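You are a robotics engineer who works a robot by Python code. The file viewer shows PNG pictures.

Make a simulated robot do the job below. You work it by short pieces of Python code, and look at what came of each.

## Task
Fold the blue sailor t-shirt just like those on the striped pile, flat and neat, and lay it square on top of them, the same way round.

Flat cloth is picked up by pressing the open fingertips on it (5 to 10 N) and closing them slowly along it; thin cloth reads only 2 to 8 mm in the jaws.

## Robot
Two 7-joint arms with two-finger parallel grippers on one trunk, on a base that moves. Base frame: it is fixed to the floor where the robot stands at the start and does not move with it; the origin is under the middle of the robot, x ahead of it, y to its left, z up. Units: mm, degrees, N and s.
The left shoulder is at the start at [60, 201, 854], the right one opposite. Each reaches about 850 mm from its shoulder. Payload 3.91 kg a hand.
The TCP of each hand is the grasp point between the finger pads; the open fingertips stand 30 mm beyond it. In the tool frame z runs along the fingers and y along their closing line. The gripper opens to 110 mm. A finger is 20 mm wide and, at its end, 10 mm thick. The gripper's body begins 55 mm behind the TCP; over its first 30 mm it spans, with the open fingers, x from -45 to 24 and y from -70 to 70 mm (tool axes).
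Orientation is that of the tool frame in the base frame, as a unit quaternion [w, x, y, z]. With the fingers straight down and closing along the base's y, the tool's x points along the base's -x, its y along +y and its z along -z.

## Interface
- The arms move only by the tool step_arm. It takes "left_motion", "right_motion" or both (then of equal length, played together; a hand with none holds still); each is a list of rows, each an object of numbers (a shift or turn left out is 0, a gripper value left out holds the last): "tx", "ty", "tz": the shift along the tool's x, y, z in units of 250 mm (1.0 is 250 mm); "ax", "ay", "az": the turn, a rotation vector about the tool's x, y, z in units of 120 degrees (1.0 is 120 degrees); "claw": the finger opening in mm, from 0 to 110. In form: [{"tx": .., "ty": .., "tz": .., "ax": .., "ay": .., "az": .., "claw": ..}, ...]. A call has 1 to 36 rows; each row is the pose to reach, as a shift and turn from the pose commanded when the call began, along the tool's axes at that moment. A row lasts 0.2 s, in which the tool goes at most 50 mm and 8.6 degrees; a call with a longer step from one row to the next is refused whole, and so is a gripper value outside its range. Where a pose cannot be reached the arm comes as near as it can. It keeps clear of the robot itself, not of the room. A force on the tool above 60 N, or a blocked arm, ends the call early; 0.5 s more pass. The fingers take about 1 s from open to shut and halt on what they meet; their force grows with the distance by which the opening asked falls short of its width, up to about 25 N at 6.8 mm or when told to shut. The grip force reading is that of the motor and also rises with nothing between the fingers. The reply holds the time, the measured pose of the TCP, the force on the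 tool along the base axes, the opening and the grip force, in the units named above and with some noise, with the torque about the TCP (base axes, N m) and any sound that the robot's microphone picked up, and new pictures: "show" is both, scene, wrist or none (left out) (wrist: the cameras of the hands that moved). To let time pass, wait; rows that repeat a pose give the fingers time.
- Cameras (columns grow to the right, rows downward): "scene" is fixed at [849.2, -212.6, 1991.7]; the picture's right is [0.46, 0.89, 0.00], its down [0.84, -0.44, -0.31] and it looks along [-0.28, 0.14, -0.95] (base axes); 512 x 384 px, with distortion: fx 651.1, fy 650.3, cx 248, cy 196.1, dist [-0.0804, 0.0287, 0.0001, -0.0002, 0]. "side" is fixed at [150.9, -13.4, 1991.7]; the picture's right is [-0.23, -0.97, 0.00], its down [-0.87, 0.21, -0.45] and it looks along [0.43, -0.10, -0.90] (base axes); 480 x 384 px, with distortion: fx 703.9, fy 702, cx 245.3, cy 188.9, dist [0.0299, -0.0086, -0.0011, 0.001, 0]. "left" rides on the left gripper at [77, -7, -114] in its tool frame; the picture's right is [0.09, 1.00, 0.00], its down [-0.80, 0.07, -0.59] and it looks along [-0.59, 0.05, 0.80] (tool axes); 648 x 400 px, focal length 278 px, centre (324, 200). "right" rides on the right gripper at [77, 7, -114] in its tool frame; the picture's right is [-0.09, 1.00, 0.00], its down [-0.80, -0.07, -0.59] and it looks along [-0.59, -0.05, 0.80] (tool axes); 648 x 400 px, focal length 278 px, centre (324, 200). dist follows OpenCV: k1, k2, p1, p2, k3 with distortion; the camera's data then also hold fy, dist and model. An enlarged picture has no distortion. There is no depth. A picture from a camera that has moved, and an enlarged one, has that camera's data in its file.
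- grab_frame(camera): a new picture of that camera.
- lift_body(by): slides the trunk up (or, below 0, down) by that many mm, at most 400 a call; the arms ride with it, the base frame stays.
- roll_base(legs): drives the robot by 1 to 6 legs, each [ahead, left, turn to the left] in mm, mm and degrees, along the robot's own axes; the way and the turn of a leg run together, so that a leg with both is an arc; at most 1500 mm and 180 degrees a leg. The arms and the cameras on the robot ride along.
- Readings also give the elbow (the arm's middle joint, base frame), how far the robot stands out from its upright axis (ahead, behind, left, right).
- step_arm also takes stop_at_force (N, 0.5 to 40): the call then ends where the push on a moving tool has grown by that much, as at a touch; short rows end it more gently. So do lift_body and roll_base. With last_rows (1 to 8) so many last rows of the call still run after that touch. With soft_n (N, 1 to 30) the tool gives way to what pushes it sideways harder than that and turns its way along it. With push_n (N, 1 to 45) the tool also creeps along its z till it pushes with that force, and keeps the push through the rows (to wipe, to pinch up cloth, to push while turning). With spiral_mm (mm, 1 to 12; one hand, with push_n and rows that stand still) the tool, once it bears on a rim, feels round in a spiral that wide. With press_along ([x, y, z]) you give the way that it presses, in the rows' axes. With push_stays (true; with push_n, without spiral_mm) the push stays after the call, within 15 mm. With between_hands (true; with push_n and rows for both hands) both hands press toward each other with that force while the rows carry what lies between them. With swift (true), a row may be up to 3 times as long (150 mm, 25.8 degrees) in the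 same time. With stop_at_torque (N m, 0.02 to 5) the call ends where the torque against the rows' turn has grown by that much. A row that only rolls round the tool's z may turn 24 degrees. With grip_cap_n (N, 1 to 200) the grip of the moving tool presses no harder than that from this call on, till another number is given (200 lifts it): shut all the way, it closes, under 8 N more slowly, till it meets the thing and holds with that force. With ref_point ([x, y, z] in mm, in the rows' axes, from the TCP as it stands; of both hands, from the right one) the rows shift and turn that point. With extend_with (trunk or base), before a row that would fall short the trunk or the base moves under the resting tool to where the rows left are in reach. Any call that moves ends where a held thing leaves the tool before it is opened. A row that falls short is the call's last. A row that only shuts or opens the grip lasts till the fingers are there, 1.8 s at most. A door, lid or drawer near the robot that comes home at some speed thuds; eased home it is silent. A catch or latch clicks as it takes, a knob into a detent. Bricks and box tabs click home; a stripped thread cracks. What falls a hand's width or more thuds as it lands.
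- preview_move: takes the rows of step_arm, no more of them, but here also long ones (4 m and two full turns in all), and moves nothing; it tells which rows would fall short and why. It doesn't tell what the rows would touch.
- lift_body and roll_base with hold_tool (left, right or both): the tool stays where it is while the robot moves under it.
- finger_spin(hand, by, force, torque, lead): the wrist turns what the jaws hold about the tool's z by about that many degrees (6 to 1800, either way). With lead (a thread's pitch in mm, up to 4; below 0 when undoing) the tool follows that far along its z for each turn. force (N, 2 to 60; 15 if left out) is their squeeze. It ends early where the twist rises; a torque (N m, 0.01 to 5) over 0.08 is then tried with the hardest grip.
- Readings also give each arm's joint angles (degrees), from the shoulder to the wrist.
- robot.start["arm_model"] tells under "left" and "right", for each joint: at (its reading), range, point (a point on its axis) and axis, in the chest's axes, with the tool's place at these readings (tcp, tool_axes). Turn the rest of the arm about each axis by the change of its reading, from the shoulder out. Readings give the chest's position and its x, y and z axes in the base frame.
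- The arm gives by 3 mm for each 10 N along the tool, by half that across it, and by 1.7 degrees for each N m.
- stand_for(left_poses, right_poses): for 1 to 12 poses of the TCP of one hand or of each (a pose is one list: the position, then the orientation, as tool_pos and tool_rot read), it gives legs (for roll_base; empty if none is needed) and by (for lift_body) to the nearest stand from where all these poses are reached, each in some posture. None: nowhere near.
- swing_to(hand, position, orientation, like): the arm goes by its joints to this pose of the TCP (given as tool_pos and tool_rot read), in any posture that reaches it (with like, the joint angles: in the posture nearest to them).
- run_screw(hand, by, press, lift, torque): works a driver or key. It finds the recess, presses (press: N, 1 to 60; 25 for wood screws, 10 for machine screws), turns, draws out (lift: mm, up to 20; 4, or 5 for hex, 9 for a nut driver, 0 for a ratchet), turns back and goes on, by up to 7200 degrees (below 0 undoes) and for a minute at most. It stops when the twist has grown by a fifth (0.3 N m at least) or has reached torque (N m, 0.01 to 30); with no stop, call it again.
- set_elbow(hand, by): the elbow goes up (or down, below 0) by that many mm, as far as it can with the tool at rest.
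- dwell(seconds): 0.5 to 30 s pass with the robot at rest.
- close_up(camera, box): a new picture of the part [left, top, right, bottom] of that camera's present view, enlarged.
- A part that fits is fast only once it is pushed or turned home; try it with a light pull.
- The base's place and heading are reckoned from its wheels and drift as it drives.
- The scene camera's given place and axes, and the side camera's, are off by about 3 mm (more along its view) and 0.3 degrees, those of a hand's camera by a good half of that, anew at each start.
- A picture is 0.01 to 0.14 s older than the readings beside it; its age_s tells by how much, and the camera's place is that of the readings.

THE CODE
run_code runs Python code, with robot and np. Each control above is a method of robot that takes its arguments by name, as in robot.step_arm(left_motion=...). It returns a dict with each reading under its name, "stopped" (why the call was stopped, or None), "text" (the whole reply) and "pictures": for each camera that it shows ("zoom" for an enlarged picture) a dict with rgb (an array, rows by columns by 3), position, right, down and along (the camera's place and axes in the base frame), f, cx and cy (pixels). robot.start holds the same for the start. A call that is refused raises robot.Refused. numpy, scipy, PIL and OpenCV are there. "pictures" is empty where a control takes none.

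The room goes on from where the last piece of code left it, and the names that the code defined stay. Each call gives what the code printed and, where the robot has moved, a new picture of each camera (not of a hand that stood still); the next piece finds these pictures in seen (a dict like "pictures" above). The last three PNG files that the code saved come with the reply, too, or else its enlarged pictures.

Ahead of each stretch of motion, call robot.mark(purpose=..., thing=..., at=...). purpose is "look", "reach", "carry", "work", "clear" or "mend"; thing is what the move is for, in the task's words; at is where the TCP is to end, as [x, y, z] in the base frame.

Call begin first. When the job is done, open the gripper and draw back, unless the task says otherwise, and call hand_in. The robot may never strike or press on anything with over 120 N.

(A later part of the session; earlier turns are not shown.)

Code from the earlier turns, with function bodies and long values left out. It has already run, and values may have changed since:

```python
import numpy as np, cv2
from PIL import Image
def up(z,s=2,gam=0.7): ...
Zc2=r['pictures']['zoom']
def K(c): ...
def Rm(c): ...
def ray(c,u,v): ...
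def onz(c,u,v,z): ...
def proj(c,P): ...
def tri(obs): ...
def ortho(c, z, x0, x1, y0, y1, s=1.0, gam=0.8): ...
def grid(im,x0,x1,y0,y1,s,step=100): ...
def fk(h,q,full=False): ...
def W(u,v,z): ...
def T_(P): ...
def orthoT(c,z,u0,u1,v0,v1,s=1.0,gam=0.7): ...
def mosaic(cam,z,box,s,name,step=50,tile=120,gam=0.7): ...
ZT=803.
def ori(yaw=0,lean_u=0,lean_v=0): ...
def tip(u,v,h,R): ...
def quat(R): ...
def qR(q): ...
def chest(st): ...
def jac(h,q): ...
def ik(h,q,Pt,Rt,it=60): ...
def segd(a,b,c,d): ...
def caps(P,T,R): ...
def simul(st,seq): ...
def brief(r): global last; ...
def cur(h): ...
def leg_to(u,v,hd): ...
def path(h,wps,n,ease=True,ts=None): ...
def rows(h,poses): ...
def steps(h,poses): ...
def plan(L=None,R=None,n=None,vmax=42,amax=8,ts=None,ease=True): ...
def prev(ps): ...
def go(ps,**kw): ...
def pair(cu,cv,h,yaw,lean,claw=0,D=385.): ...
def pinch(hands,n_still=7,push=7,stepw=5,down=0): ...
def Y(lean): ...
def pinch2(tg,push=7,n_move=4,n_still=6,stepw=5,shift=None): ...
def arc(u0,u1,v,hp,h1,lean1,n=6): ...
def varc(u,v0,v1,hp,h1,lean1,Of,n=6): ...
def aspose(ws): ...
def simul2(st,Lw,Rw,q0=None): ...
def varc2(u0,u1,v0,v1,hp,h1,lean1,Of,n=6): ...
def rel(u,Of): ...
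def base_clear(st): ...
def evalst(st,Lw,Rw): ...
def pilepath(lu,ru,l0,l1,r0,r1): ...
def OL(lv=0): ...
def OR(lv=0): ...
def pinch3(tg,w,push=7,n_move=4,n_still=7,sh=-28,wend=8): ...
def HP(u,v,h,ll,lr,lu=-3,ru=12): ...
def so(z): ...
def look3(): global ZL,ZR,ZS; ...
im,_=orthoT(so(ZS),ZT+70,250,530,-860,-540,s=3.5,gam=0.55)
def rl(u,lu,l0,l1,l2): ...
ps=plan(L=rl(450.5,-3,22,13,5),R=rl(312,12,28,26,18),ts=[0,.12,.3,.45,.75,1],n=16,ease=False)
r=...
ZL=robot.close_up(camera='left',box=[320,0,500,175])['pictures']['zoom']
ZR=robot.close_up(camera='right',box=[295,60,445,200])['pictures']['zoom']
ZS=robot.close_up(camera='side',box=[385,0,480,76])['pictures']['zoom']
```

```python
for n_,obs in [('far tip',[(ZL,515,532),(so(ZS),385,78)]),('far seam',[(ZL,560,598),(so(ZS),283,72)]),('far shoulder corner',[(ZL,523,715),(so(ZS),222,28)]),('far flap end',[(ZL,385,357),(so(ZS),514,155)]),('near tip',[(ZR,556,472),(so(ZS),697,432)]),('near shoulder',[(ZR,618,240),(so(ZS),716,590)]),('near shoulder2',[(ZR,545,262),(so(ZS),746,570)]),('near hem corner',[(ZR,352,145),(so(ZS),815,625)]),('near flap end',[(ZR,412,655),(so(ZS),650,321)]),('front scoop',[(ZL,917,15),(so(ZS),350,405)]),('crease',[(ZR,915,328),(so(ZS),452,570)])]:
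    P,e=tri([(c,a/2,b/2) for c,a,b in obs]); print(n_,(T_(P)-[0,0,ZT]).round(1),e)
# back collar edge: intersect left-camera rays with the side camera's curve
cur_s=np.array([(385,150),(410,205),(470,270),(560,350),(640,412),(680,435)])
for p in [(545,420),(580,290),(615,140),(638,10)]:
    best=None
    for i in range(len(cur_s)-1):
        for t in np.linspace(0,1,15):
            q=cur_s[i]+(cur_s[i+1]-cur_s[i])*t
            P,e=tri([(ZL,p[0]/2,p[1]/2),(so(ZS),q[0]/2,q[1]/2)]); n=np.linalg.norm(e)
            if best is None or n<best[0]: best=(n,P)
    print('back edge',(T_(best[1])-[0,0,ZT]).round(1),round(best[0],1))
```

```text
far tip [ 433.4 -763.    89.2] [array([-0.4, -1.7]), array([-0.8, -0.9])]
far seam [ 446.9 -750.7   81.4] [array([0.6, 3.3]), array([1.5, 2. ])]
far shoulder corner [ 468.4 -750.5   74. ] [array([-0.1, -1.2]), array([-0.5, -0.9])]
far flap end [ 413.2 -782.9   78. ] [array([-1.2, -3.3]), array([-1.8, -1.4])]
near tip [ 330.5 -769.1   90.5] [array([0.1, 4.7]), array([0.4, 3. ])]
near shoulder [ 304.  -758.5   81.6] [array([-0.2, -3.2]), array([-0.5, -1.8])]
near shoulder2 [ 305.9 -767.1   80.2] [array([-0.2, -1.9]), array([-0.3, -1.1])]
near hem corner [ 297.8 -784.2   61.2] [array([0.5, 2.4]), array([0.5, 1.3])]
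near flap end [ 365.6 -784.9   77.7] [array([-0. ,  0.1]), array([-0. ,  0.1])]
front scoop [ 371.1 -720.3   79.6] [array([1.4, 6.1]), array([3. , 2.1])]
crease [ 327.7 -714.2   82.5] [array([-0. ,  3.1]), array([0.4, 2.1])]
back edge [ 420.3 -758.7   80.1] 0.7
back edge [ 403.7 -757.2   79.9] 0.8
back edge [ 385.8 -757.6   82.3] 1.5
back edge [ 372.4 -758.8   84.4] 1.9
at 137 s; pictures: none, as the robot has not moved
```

```python
robot.mark(purpose='mend',thing='curled collar of the t-shirt',at=W(443,-790,ZT+105).round().tolist())
def st(u,lu,lv,lve): return [(u,-752,114,ori(0,lu,lv),8),(u,-722,100,ori(0,lu,lv),6),(u,-724,79,ori(0,lu,lv),6),(u,-748,73,ori(0,lu,lv),6),(u,-780,72,ori(0,lu,lve),6),(u,-793,84,ori(0,lu,lve-2),6),(u,-798,122,ori(0,lu,lve-5),12)]
ps=plan(L=st(441,-6,14,11),R=st(321,15,22,22),ts=[0,.13,.24,.35,.52,.76,.87,1],n=28,ease=False)
r=prev(ps)
if 'every row' in r['text']:
    r=go(ps); look3()
```

```text
rows 28 max step [[13.4, 3.8], [14.4, 2.0]]
every row is in reach
t 143.2 stopped None
  left tipT [ 440.7 -798.9  121.7] zT [-0.1   0.11] F [0.0, 0.0, 0.0] w 11.8 g 0.0 q [-2, 72, -4, 26, -19, 91, 32] elb [ 200. -659. 1200.]
  right tipT [ 320.8 -797.1  122. ] zT [0.25 0.29] F [-0.1, -0.3, -0.5] w 12.4 g 0.1 q [-17, 67, 26, 66, -33, 49, 19] elb [  -8. -987. 1253.]
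at 143 s; pictures: scene, right, left, side, a.png, b.png, c.png
```

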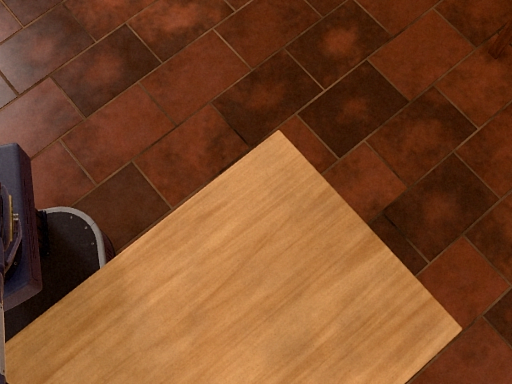

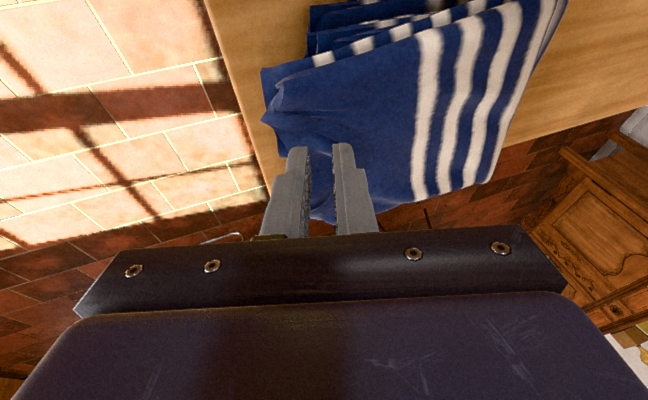

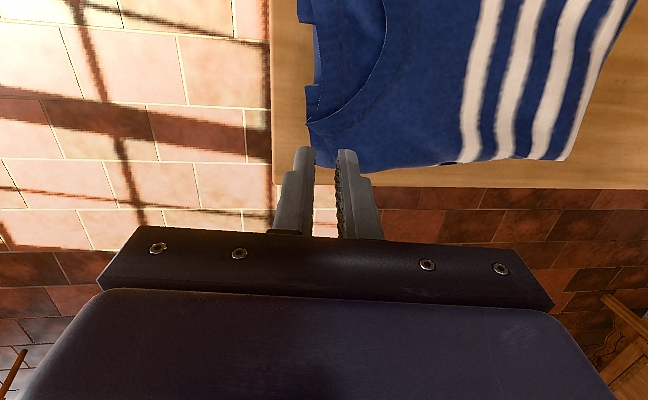

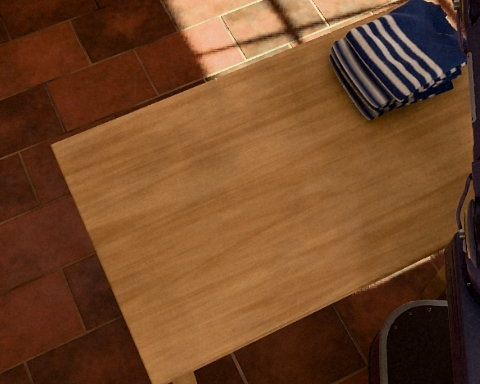

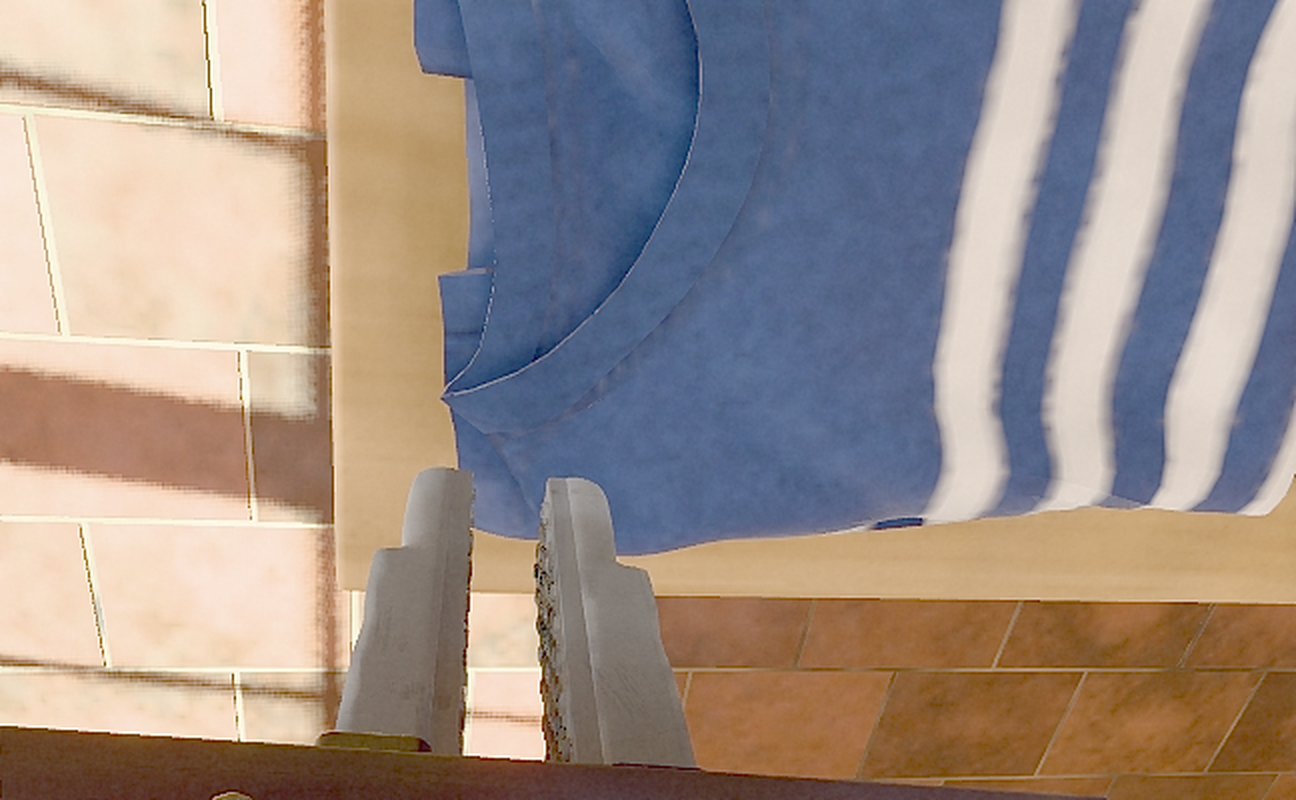

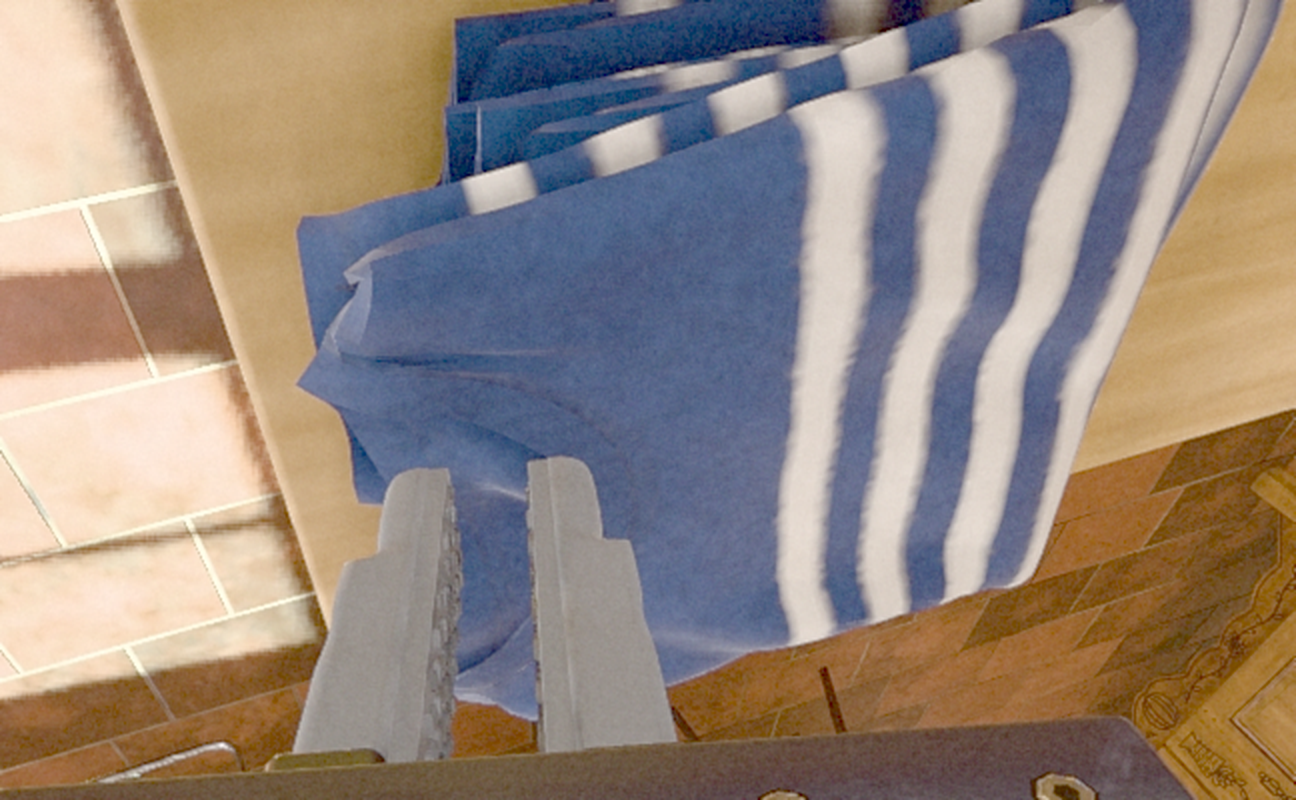

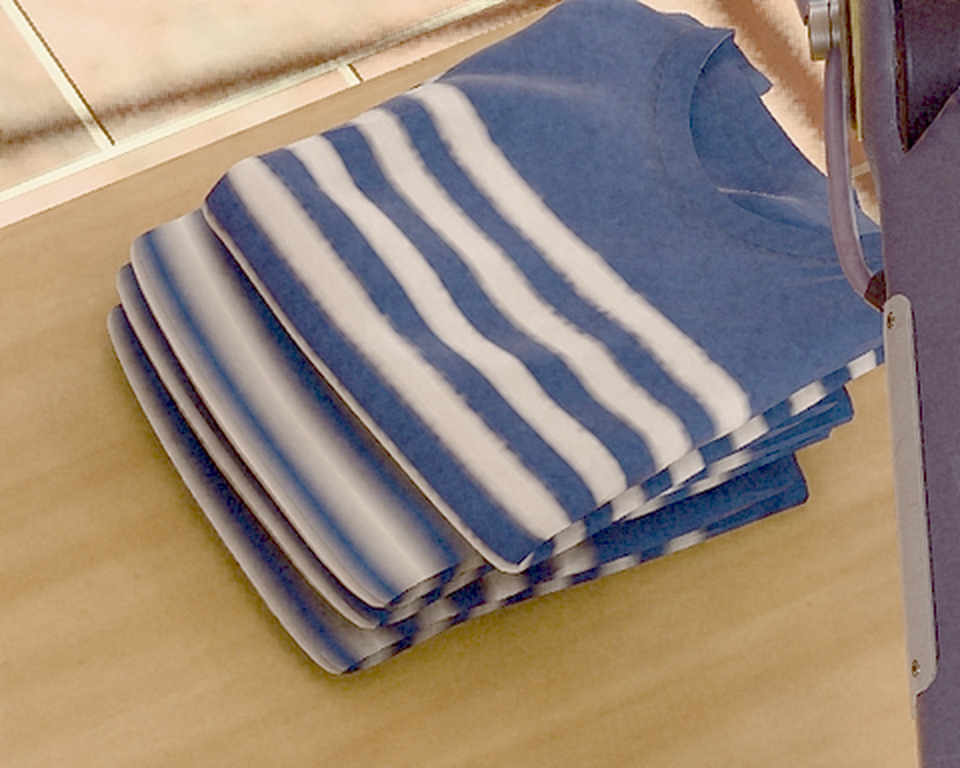

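```python
for n_,obs in [('far fold',[(ZL,1262,514),(so(ZS),237,163)]),('far stripe1',[(ZL,922,522),(so(ZS),450,84)]),('far tip',[(ZL,443,399),(so(ZS),733,30)]),('far flap end',[(ZL,440,274),(so(ZS),772,88)]),('near stripe1',[(ZR,790,112),(so(ZS),751,415)]),('near stripe2',[(ZR,916,73),(so(ZS),693,447)]),('near stripe3',[(ZR,1052,25),(so(ZS),627,488)]),('far fold R',[(ZR,1022,585),(so(ZS),237,163)]),('near flap end',[(ZL,422,70),(ZR,358,500)])]:
    P,e=tri([(c,a/2,b/2) for c,a,b in obs]); print(n_,(T_(P)-[0,0,ZT]).round(1),e)
im,_=orthoT(so(ZS),ZT+76,250,530,-860,-540,s=3.5,gam=0.55); Image.fromarray(grid(im,250,530,-860,-540,3.5,20)).save('a.png')
c=robot.grab_frame(camera='right')['pictures']['right']
im,_=orthoT(c,ZT+72,250,530,-860,-540,s=3.5,gam=0.55); Image.fromarray(grid(im,250,530,-860,-540,3.5,20)).save('b.png')
c=robot.grab_frame(camera='left')['pictures']['left']
im,_=orthoT(c,ZT+76,250,530,-860,-540,s=3.5,gam=0.55); Image.fromarray(grid(im,250,530,-860,-540,3.5,20)).save('c.png')
```

```text
far fold [ 447.1 -607.8   92.2] [array([-0.2, -1.6]), array([-0.6, -1. ])]
far stripe1 [ 450.9 -695.1   88.4] [array([-0.9, -7.6]), array([-2.6, -4.4])]
far tip [ 434.8 -808.3   73.1] [array([-0.7, -1.9]), array([-0.9, -0.8])]
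far flap end [ 409.6 -810.1   67.6] [array([-1. , -2.1]), array([-1.1, -0.7])]
near stripe1 [ 285.2 -720.4   75.9] [array([0.2, 4.4]), array([0.9, 2. ])]
near stripe2 [ 281.9 -694.6   77.3] [array([-0. ,  4.2]), array([0.9, 1.9])]
near stripe3 [ 277.6 -665.7   77.3] [array([-0.2,  3.4]), array([0.7, 1.5])]
far fold R [ 444.8 -606.6   94.3] [array([-0.1, -0. ]), array([-0., -0.])]
near flap end [ 373.3 -815.7   51. ] [array([-3.4, -0.3]), array([ 2.5, -0.6])]
at 143 s; pictures: a.png, b.png, c.png
```

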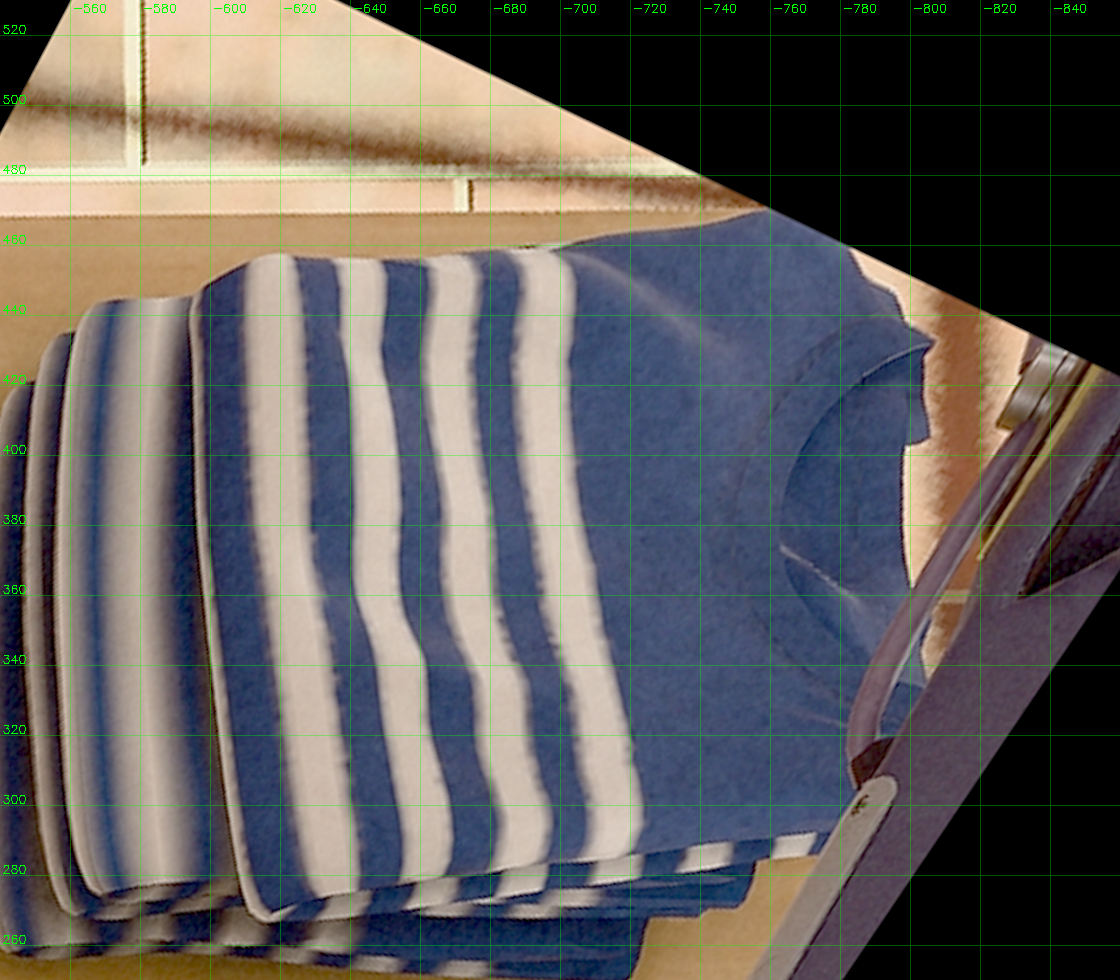

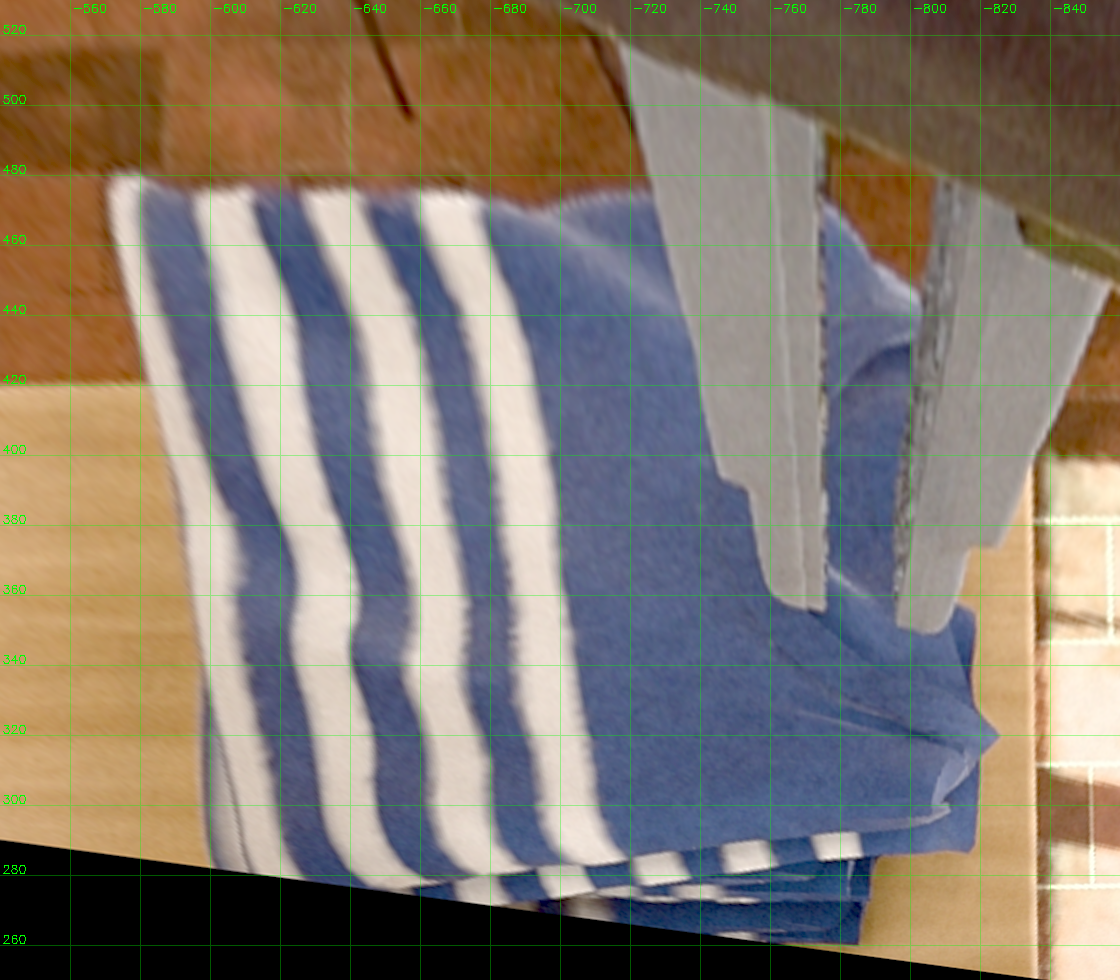

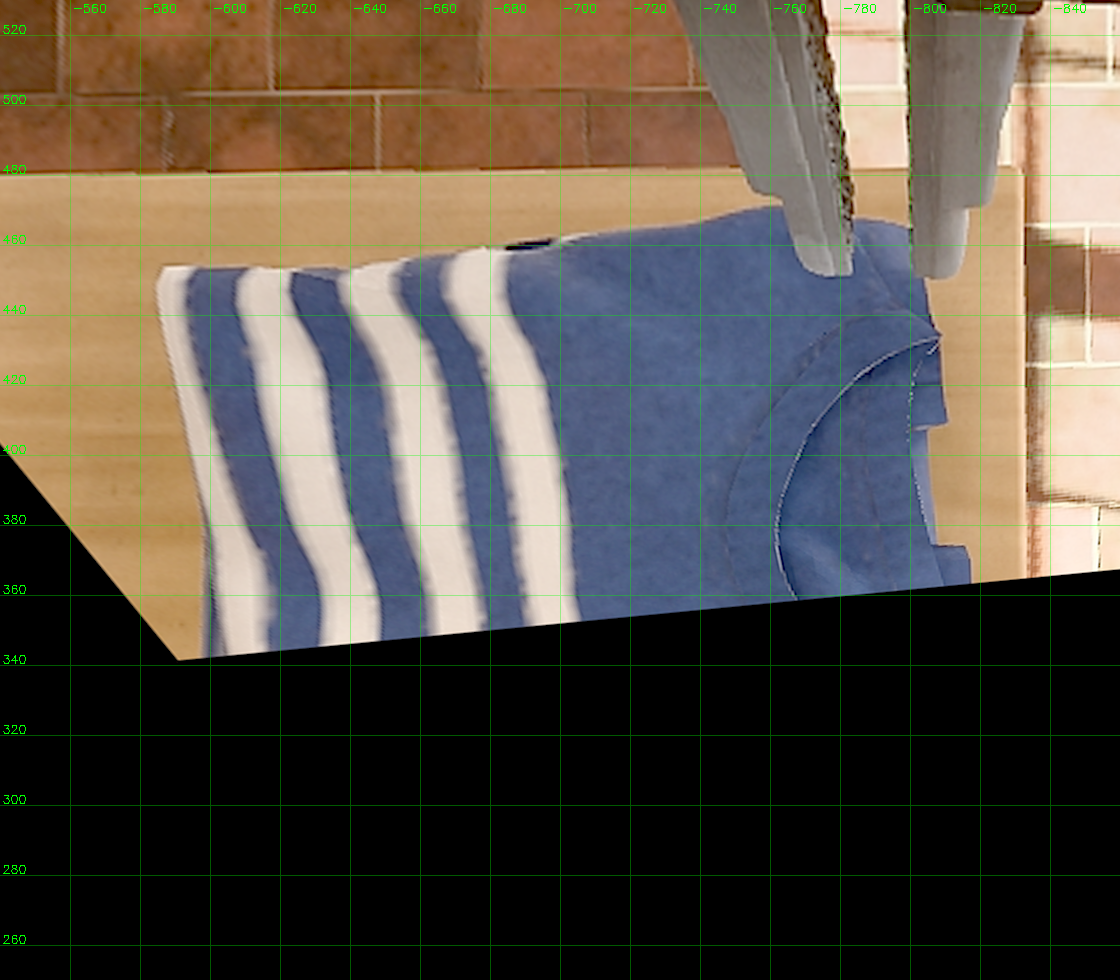

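```python
robot.mark(purpose='mend',thing='folded t-shirt, square on the pile',at=W(443,-612,ZT+100).round().tolist())
def dr(u,v,du,dv,h,lu,lv): 
    R=ori(0,lu,lv)
    return [(u+4,v-55,124,R,8),(u,v-3,106,R,6),(u,v,h+3,R,6),(u+0.1*du,v+0.1*dv,h,R,6),(u+0.95*du,v+0.95*dv,h,R,6),(u+du,v+dv,h+3,R,6),(u+du,v+dv,h+25,R,6),(u+du,v+dv-6,130,R,12)]
ps=plan(L=dr(425,-640,16,27,69,-6,3),R=dr(305,-650,16,38,72,15,20),ts=[0,.14,.26,.38,.46,.74,.8,.9,1],n=34,ease=False)
r=prev(ps)
if 'every row' in r['text']:
    r=go(ps)
    ZL=robot.close_up(camera='left',box=[60,0,460,250])['pictures']['zoom']; up(ZL,2,0.45).save('a.png')
    ZR=robot.close_up(camera='right',box=[40,10,440,260])['pictures']['zoom']; up(ZR,2,0.45).save('b.png')
    ZS=robot.close_up(camera='side',box=[310,0,480,136])['pictures']['zoom']; up(ZS,2,0.45).save('c.png')
```

```text
rows 34 max step [[26.6, 1.0], [22.0, 1.0]]
every row is in reach
t 150.5 stopped None
  left tipT [ 440.8 -618.   129.3] zT [-0.11  0.04] F [-0.2, 0.1, 0.2] w 11.8 g 0.0 q [14, 50, -2, 58, -19, 75, 20] elb [ 190. -529. 1283.]
  right tipT [ 320.7 -618.1  130.4] zT [0.26 0.34] F [0.2, -0.2, -0.2] w 11.5 g 0.0 q [-35, 76, 26, 56, -32, 48, 32] elb [  19. -877. 1242.]
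at 151 s; pictures: scene, right, left, side, a.png, b.png, c.png
```

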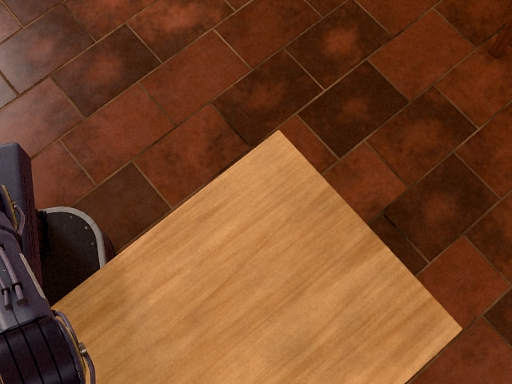

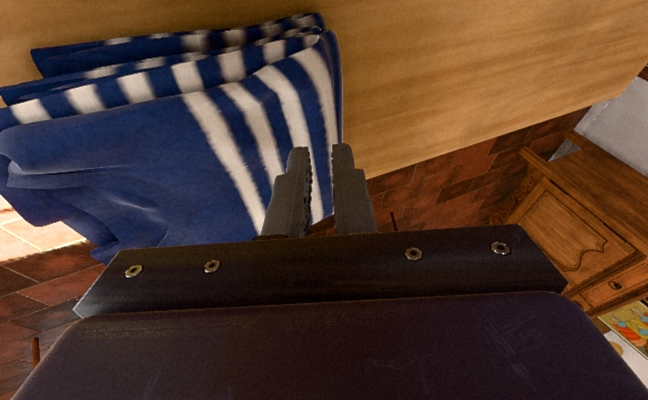

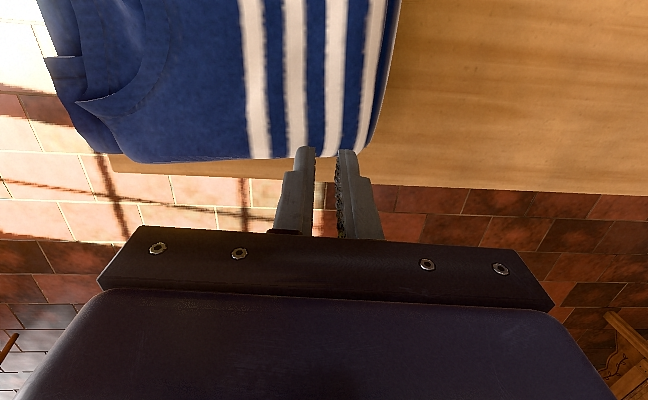

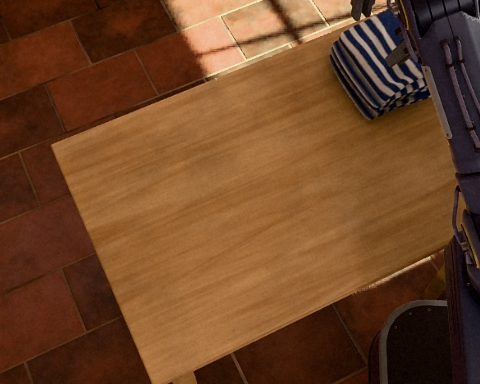

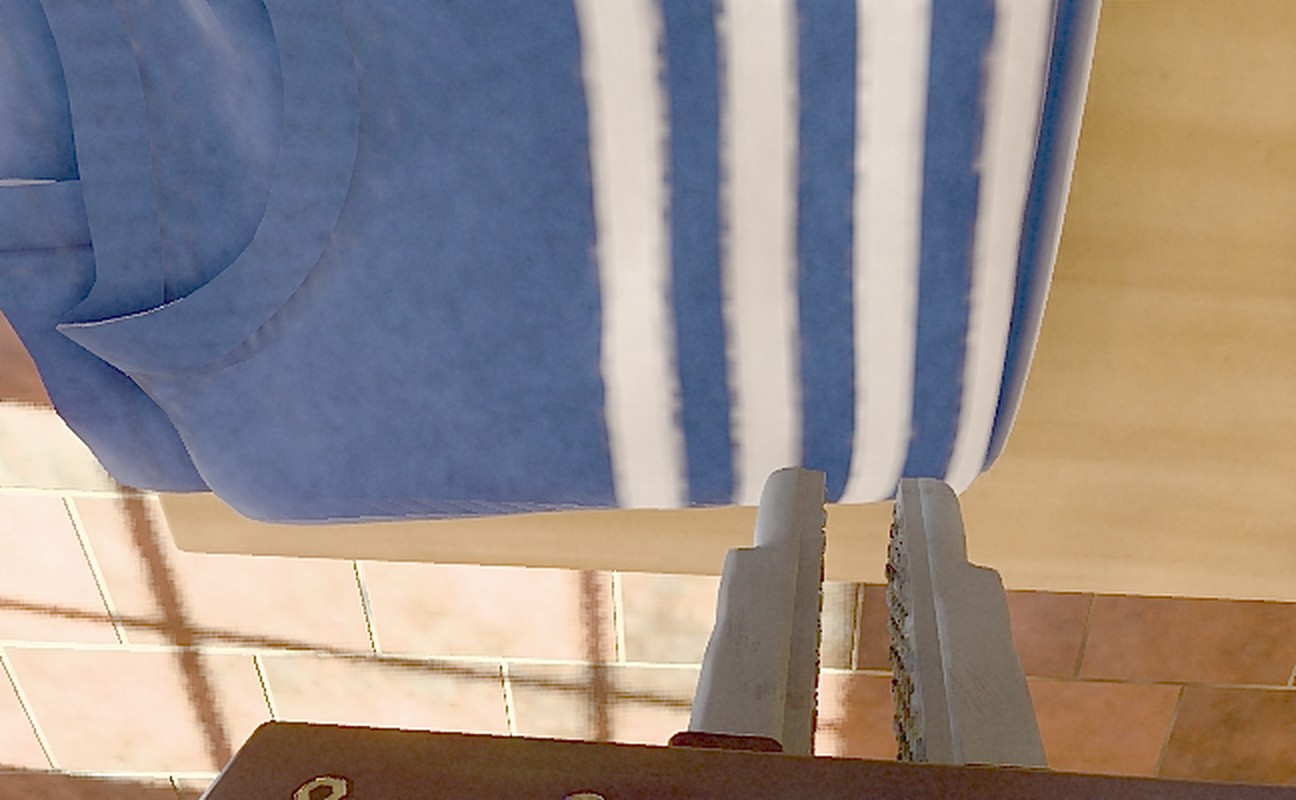

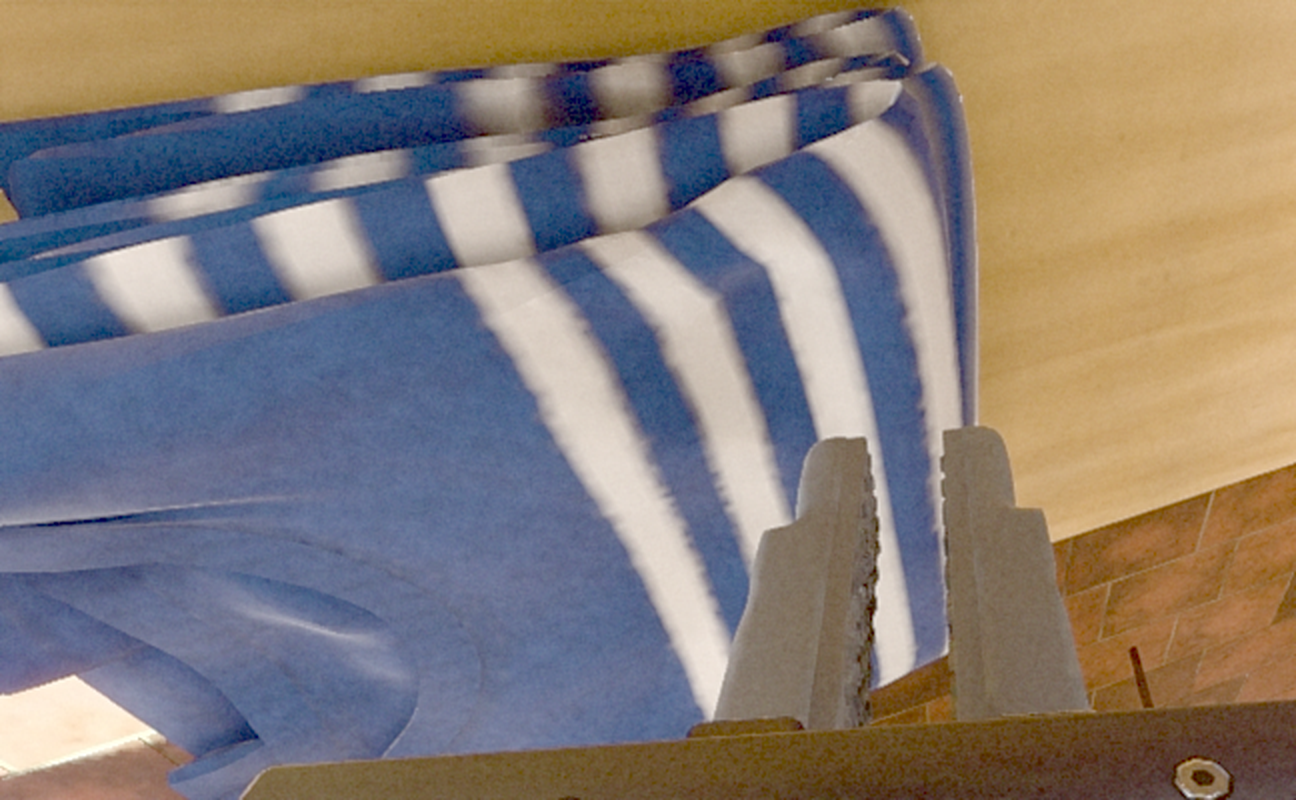

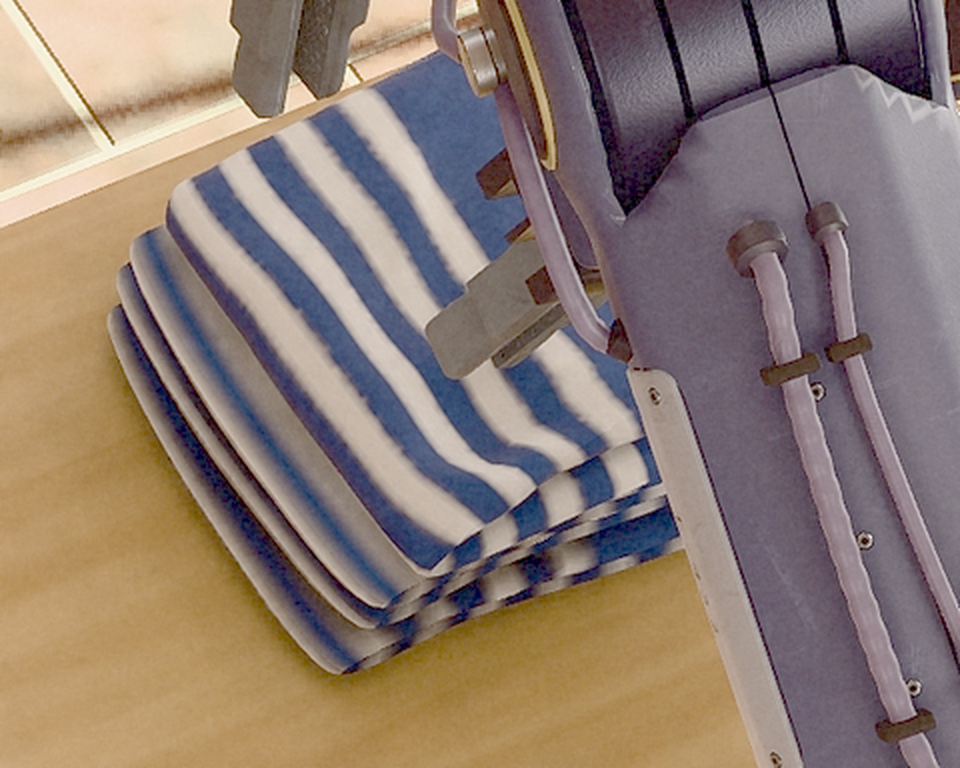

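```python
cL=robot.grab_frame(camera='left')['pictures']['left']; cR=robot.grab_frame(camera='right')['pictures']['right']
for n_,obs in [('far stripe1',[(ZL,618,508),(so(ZS),372,88)]),('far fold',[(ZL,960,490),(so(ZS),178,188)]),('near stripe1',[(ZR,458,268),(so(ZS),643,437)]),('near stripe4',[(ZR,810,148),(so(ZS),485,522)]),('near fold',[(ZR,897,88),(so(ZS),432,575)]),('low stripe a',[(ZR,578,150),(so(ZS),585,507)]),('pile top corner',[(ZR,935,65),(so(ZS),385,608)])]:
    P,e=tri([(c,a/2,b/2) for c,a,b in obs]); print(n_,(T_(P)-[0,0,ZT]).round(1),e)
ZL2=robot.close_up(camera='left',box=[10,0,250,180])['pictures']['zoom']; up(ZL2,2,0.5).save('a.png')
ZR2=robot.close_up(camera='right',box=[0,30,240,280])['pictures']['zoom']; up(ZR2,2,0.5).save('b.png')
im,_=orthoT(cL,ZT+64,250,530,-860,-540,s=3.5,gam=0.55); Image.fromarray(grid(im,250,530,-860,-540,3.5,20)).save('c.png')
```

```text
far stripe1 [ 461.5 -670.8   84.2] [array([-1.9, -3.3]), array([-2. , -1.4])]
far fold [ 454.3 -590.    80. ] [array([-0.4, -1.5]), array([-0.7, -0.8])]
near stripe1 [ 295.1 -683.7   74. ] [array([0.9, 2.1]), array([0.4, 1. ])]
near stripe4 [ 287.  -616.3   75.8] [array([1.1, 4. ]), array([0.9, 1.9])]
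near fold [ 282.8 -594.9   65.1] [array([0.2, 1. ]), array([0.2, 0.5])]
low stripe a [ 284.2 -656.8   63.3] [array([1.4, 3.1]), array([0.8, 1.3])]
pile top corner [ 285.7 -581.1   50.4] [array([0.1, 0.5]), array([0.1, 0.3])]
at 151 s; pictures: a.png, b.png, c.png
```

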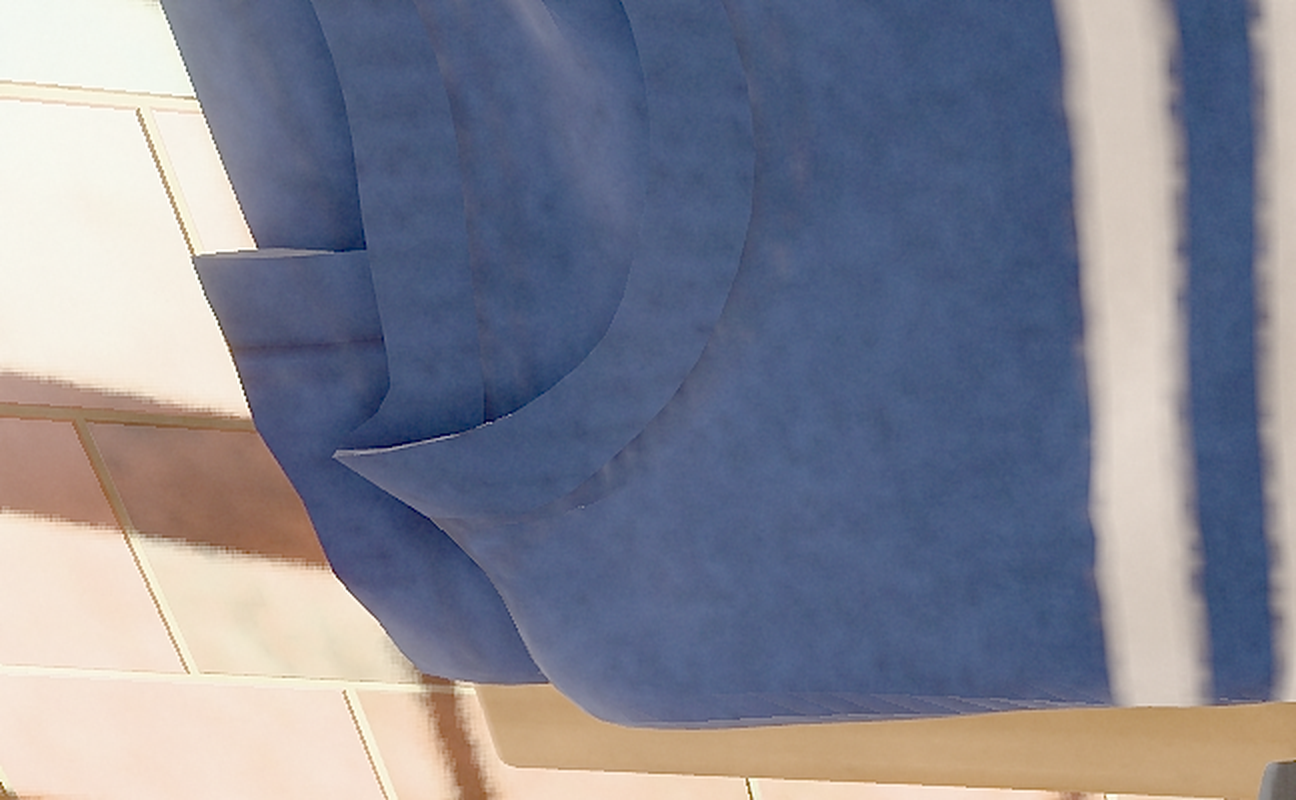

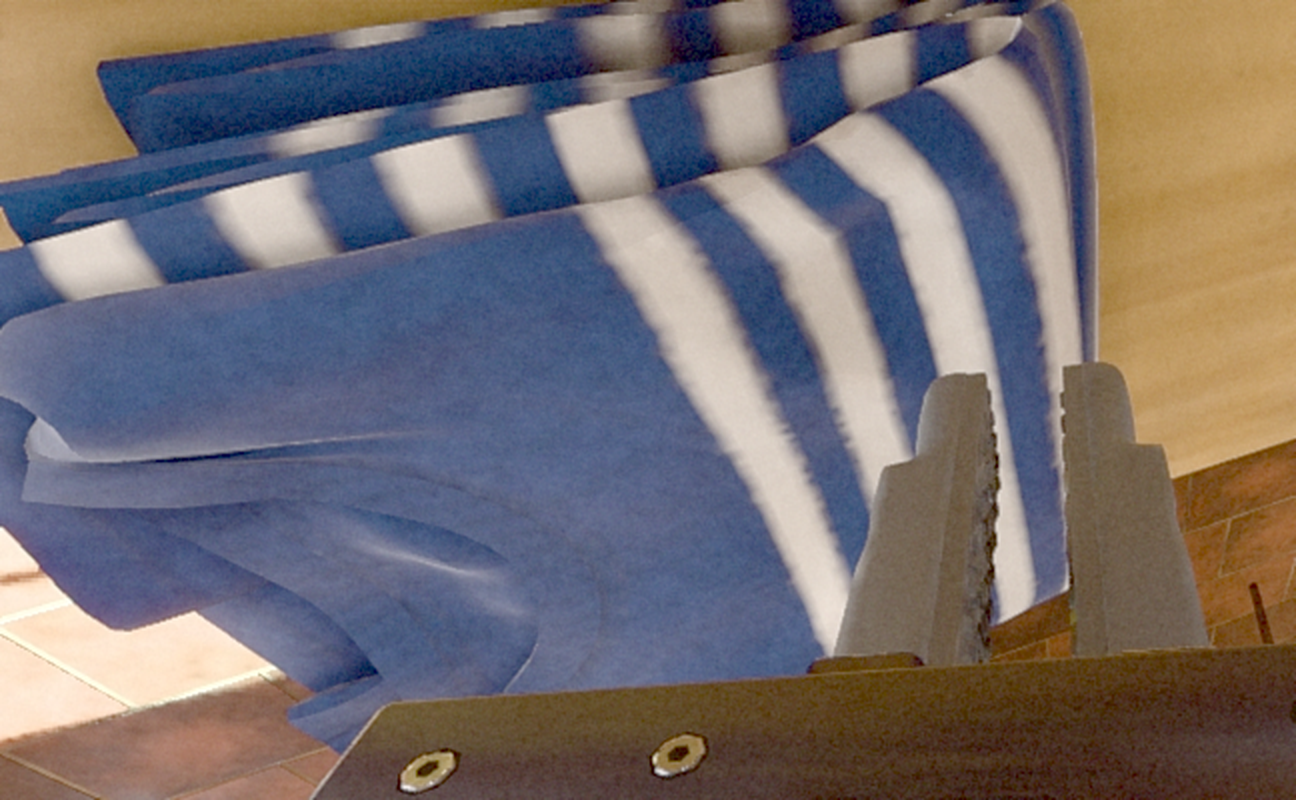

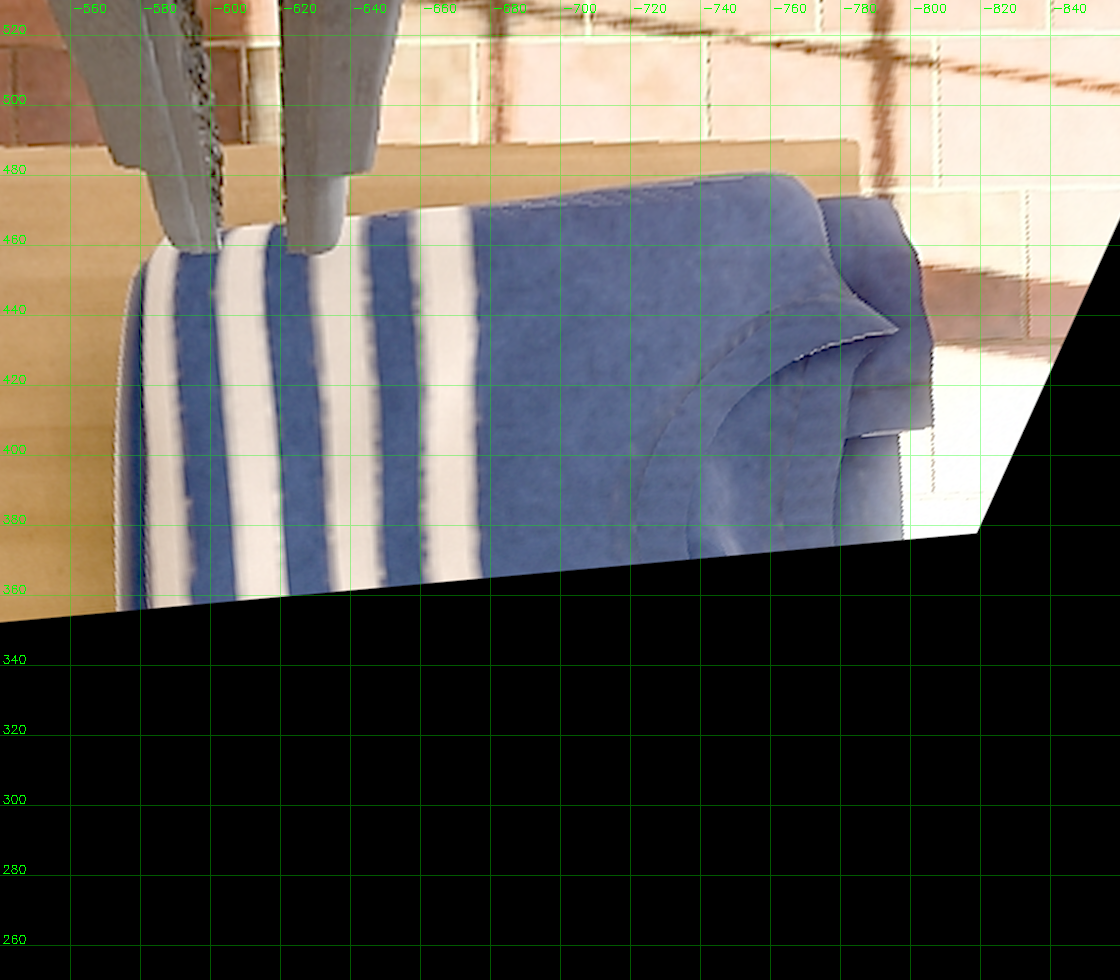

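```python
robot.mark(purpose='mend',thing='top half of the t-shirt, even with its hem',at=W(448,-765,ZT+105).round().tolist())
RL_=ori(0,-6,11); RR_=ori(0,15,20)
ps=plan(L=[(444,-690,122,RL_,8),(445,-716,102,RL_,6),(445,-720,78,RL_,6),(445,-724,75,RL_,6),(445,-738,75,RL_,6)],
        R=[(318,-690,120,RR_,8),(317,-718,100,RR_,6),(317,-722,77,RR_,6),(317,-726,75,RR_,6),(317,-741,75,RR_,6)],ts=[0,.26,.42,.62,.72,1],n=18)
r=prev(ps)
def near_edge(name):
    c=robot.grab_frame(camera='right')['pictures']['right']
    z=robot.close_up(camera='right',box=[150,0,560,230])['pictures']['zoom']; up(z,2,0.45).save(name); return z
if 'every row' in r['text']:
    r=go(ps)
    ZL=robot.close_up(camera='left',box=[170,0,570,250])['pictures']['zoom']; up(ZL,2,0.45).save('a.png')
    ZR=robot.close_up(camera='right',box=[170,0,570,250])['pictures']['zoom']; up(ZR,2,0.45).save('b.png')
    ZS=robot.close_up(camera='side',box=[310,0,480,136])['pictures']['zoom']; up(ZS,2,0.45).save('c.png')
```

```text
rows 18 max step [[20.1, 2.5], [18.8, 0.1]]
every row is in reach
t 155.5 stopped None
  left tipT [ 445.3 -737.9   74.3] zT [-0.11  0.19] F [-0.2, 0.5, 0.3] w 5.9 g 0.1 q [2, 70, -5, 37, -22, 83, 31] elb [ 209. -634. 1204.]
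  right tipT [ 317.1 -741.    75.1] zT [0.25 0.34] F [-0.6, 0.6, 0.9] w 6.5 g 0.0 q [-20, 73, 26, 66, -34, 42, 23] elb [  13. -966. 1228.]
at 156 s; pictures: scene, right, left, side, a.png, b.png, c.png
```

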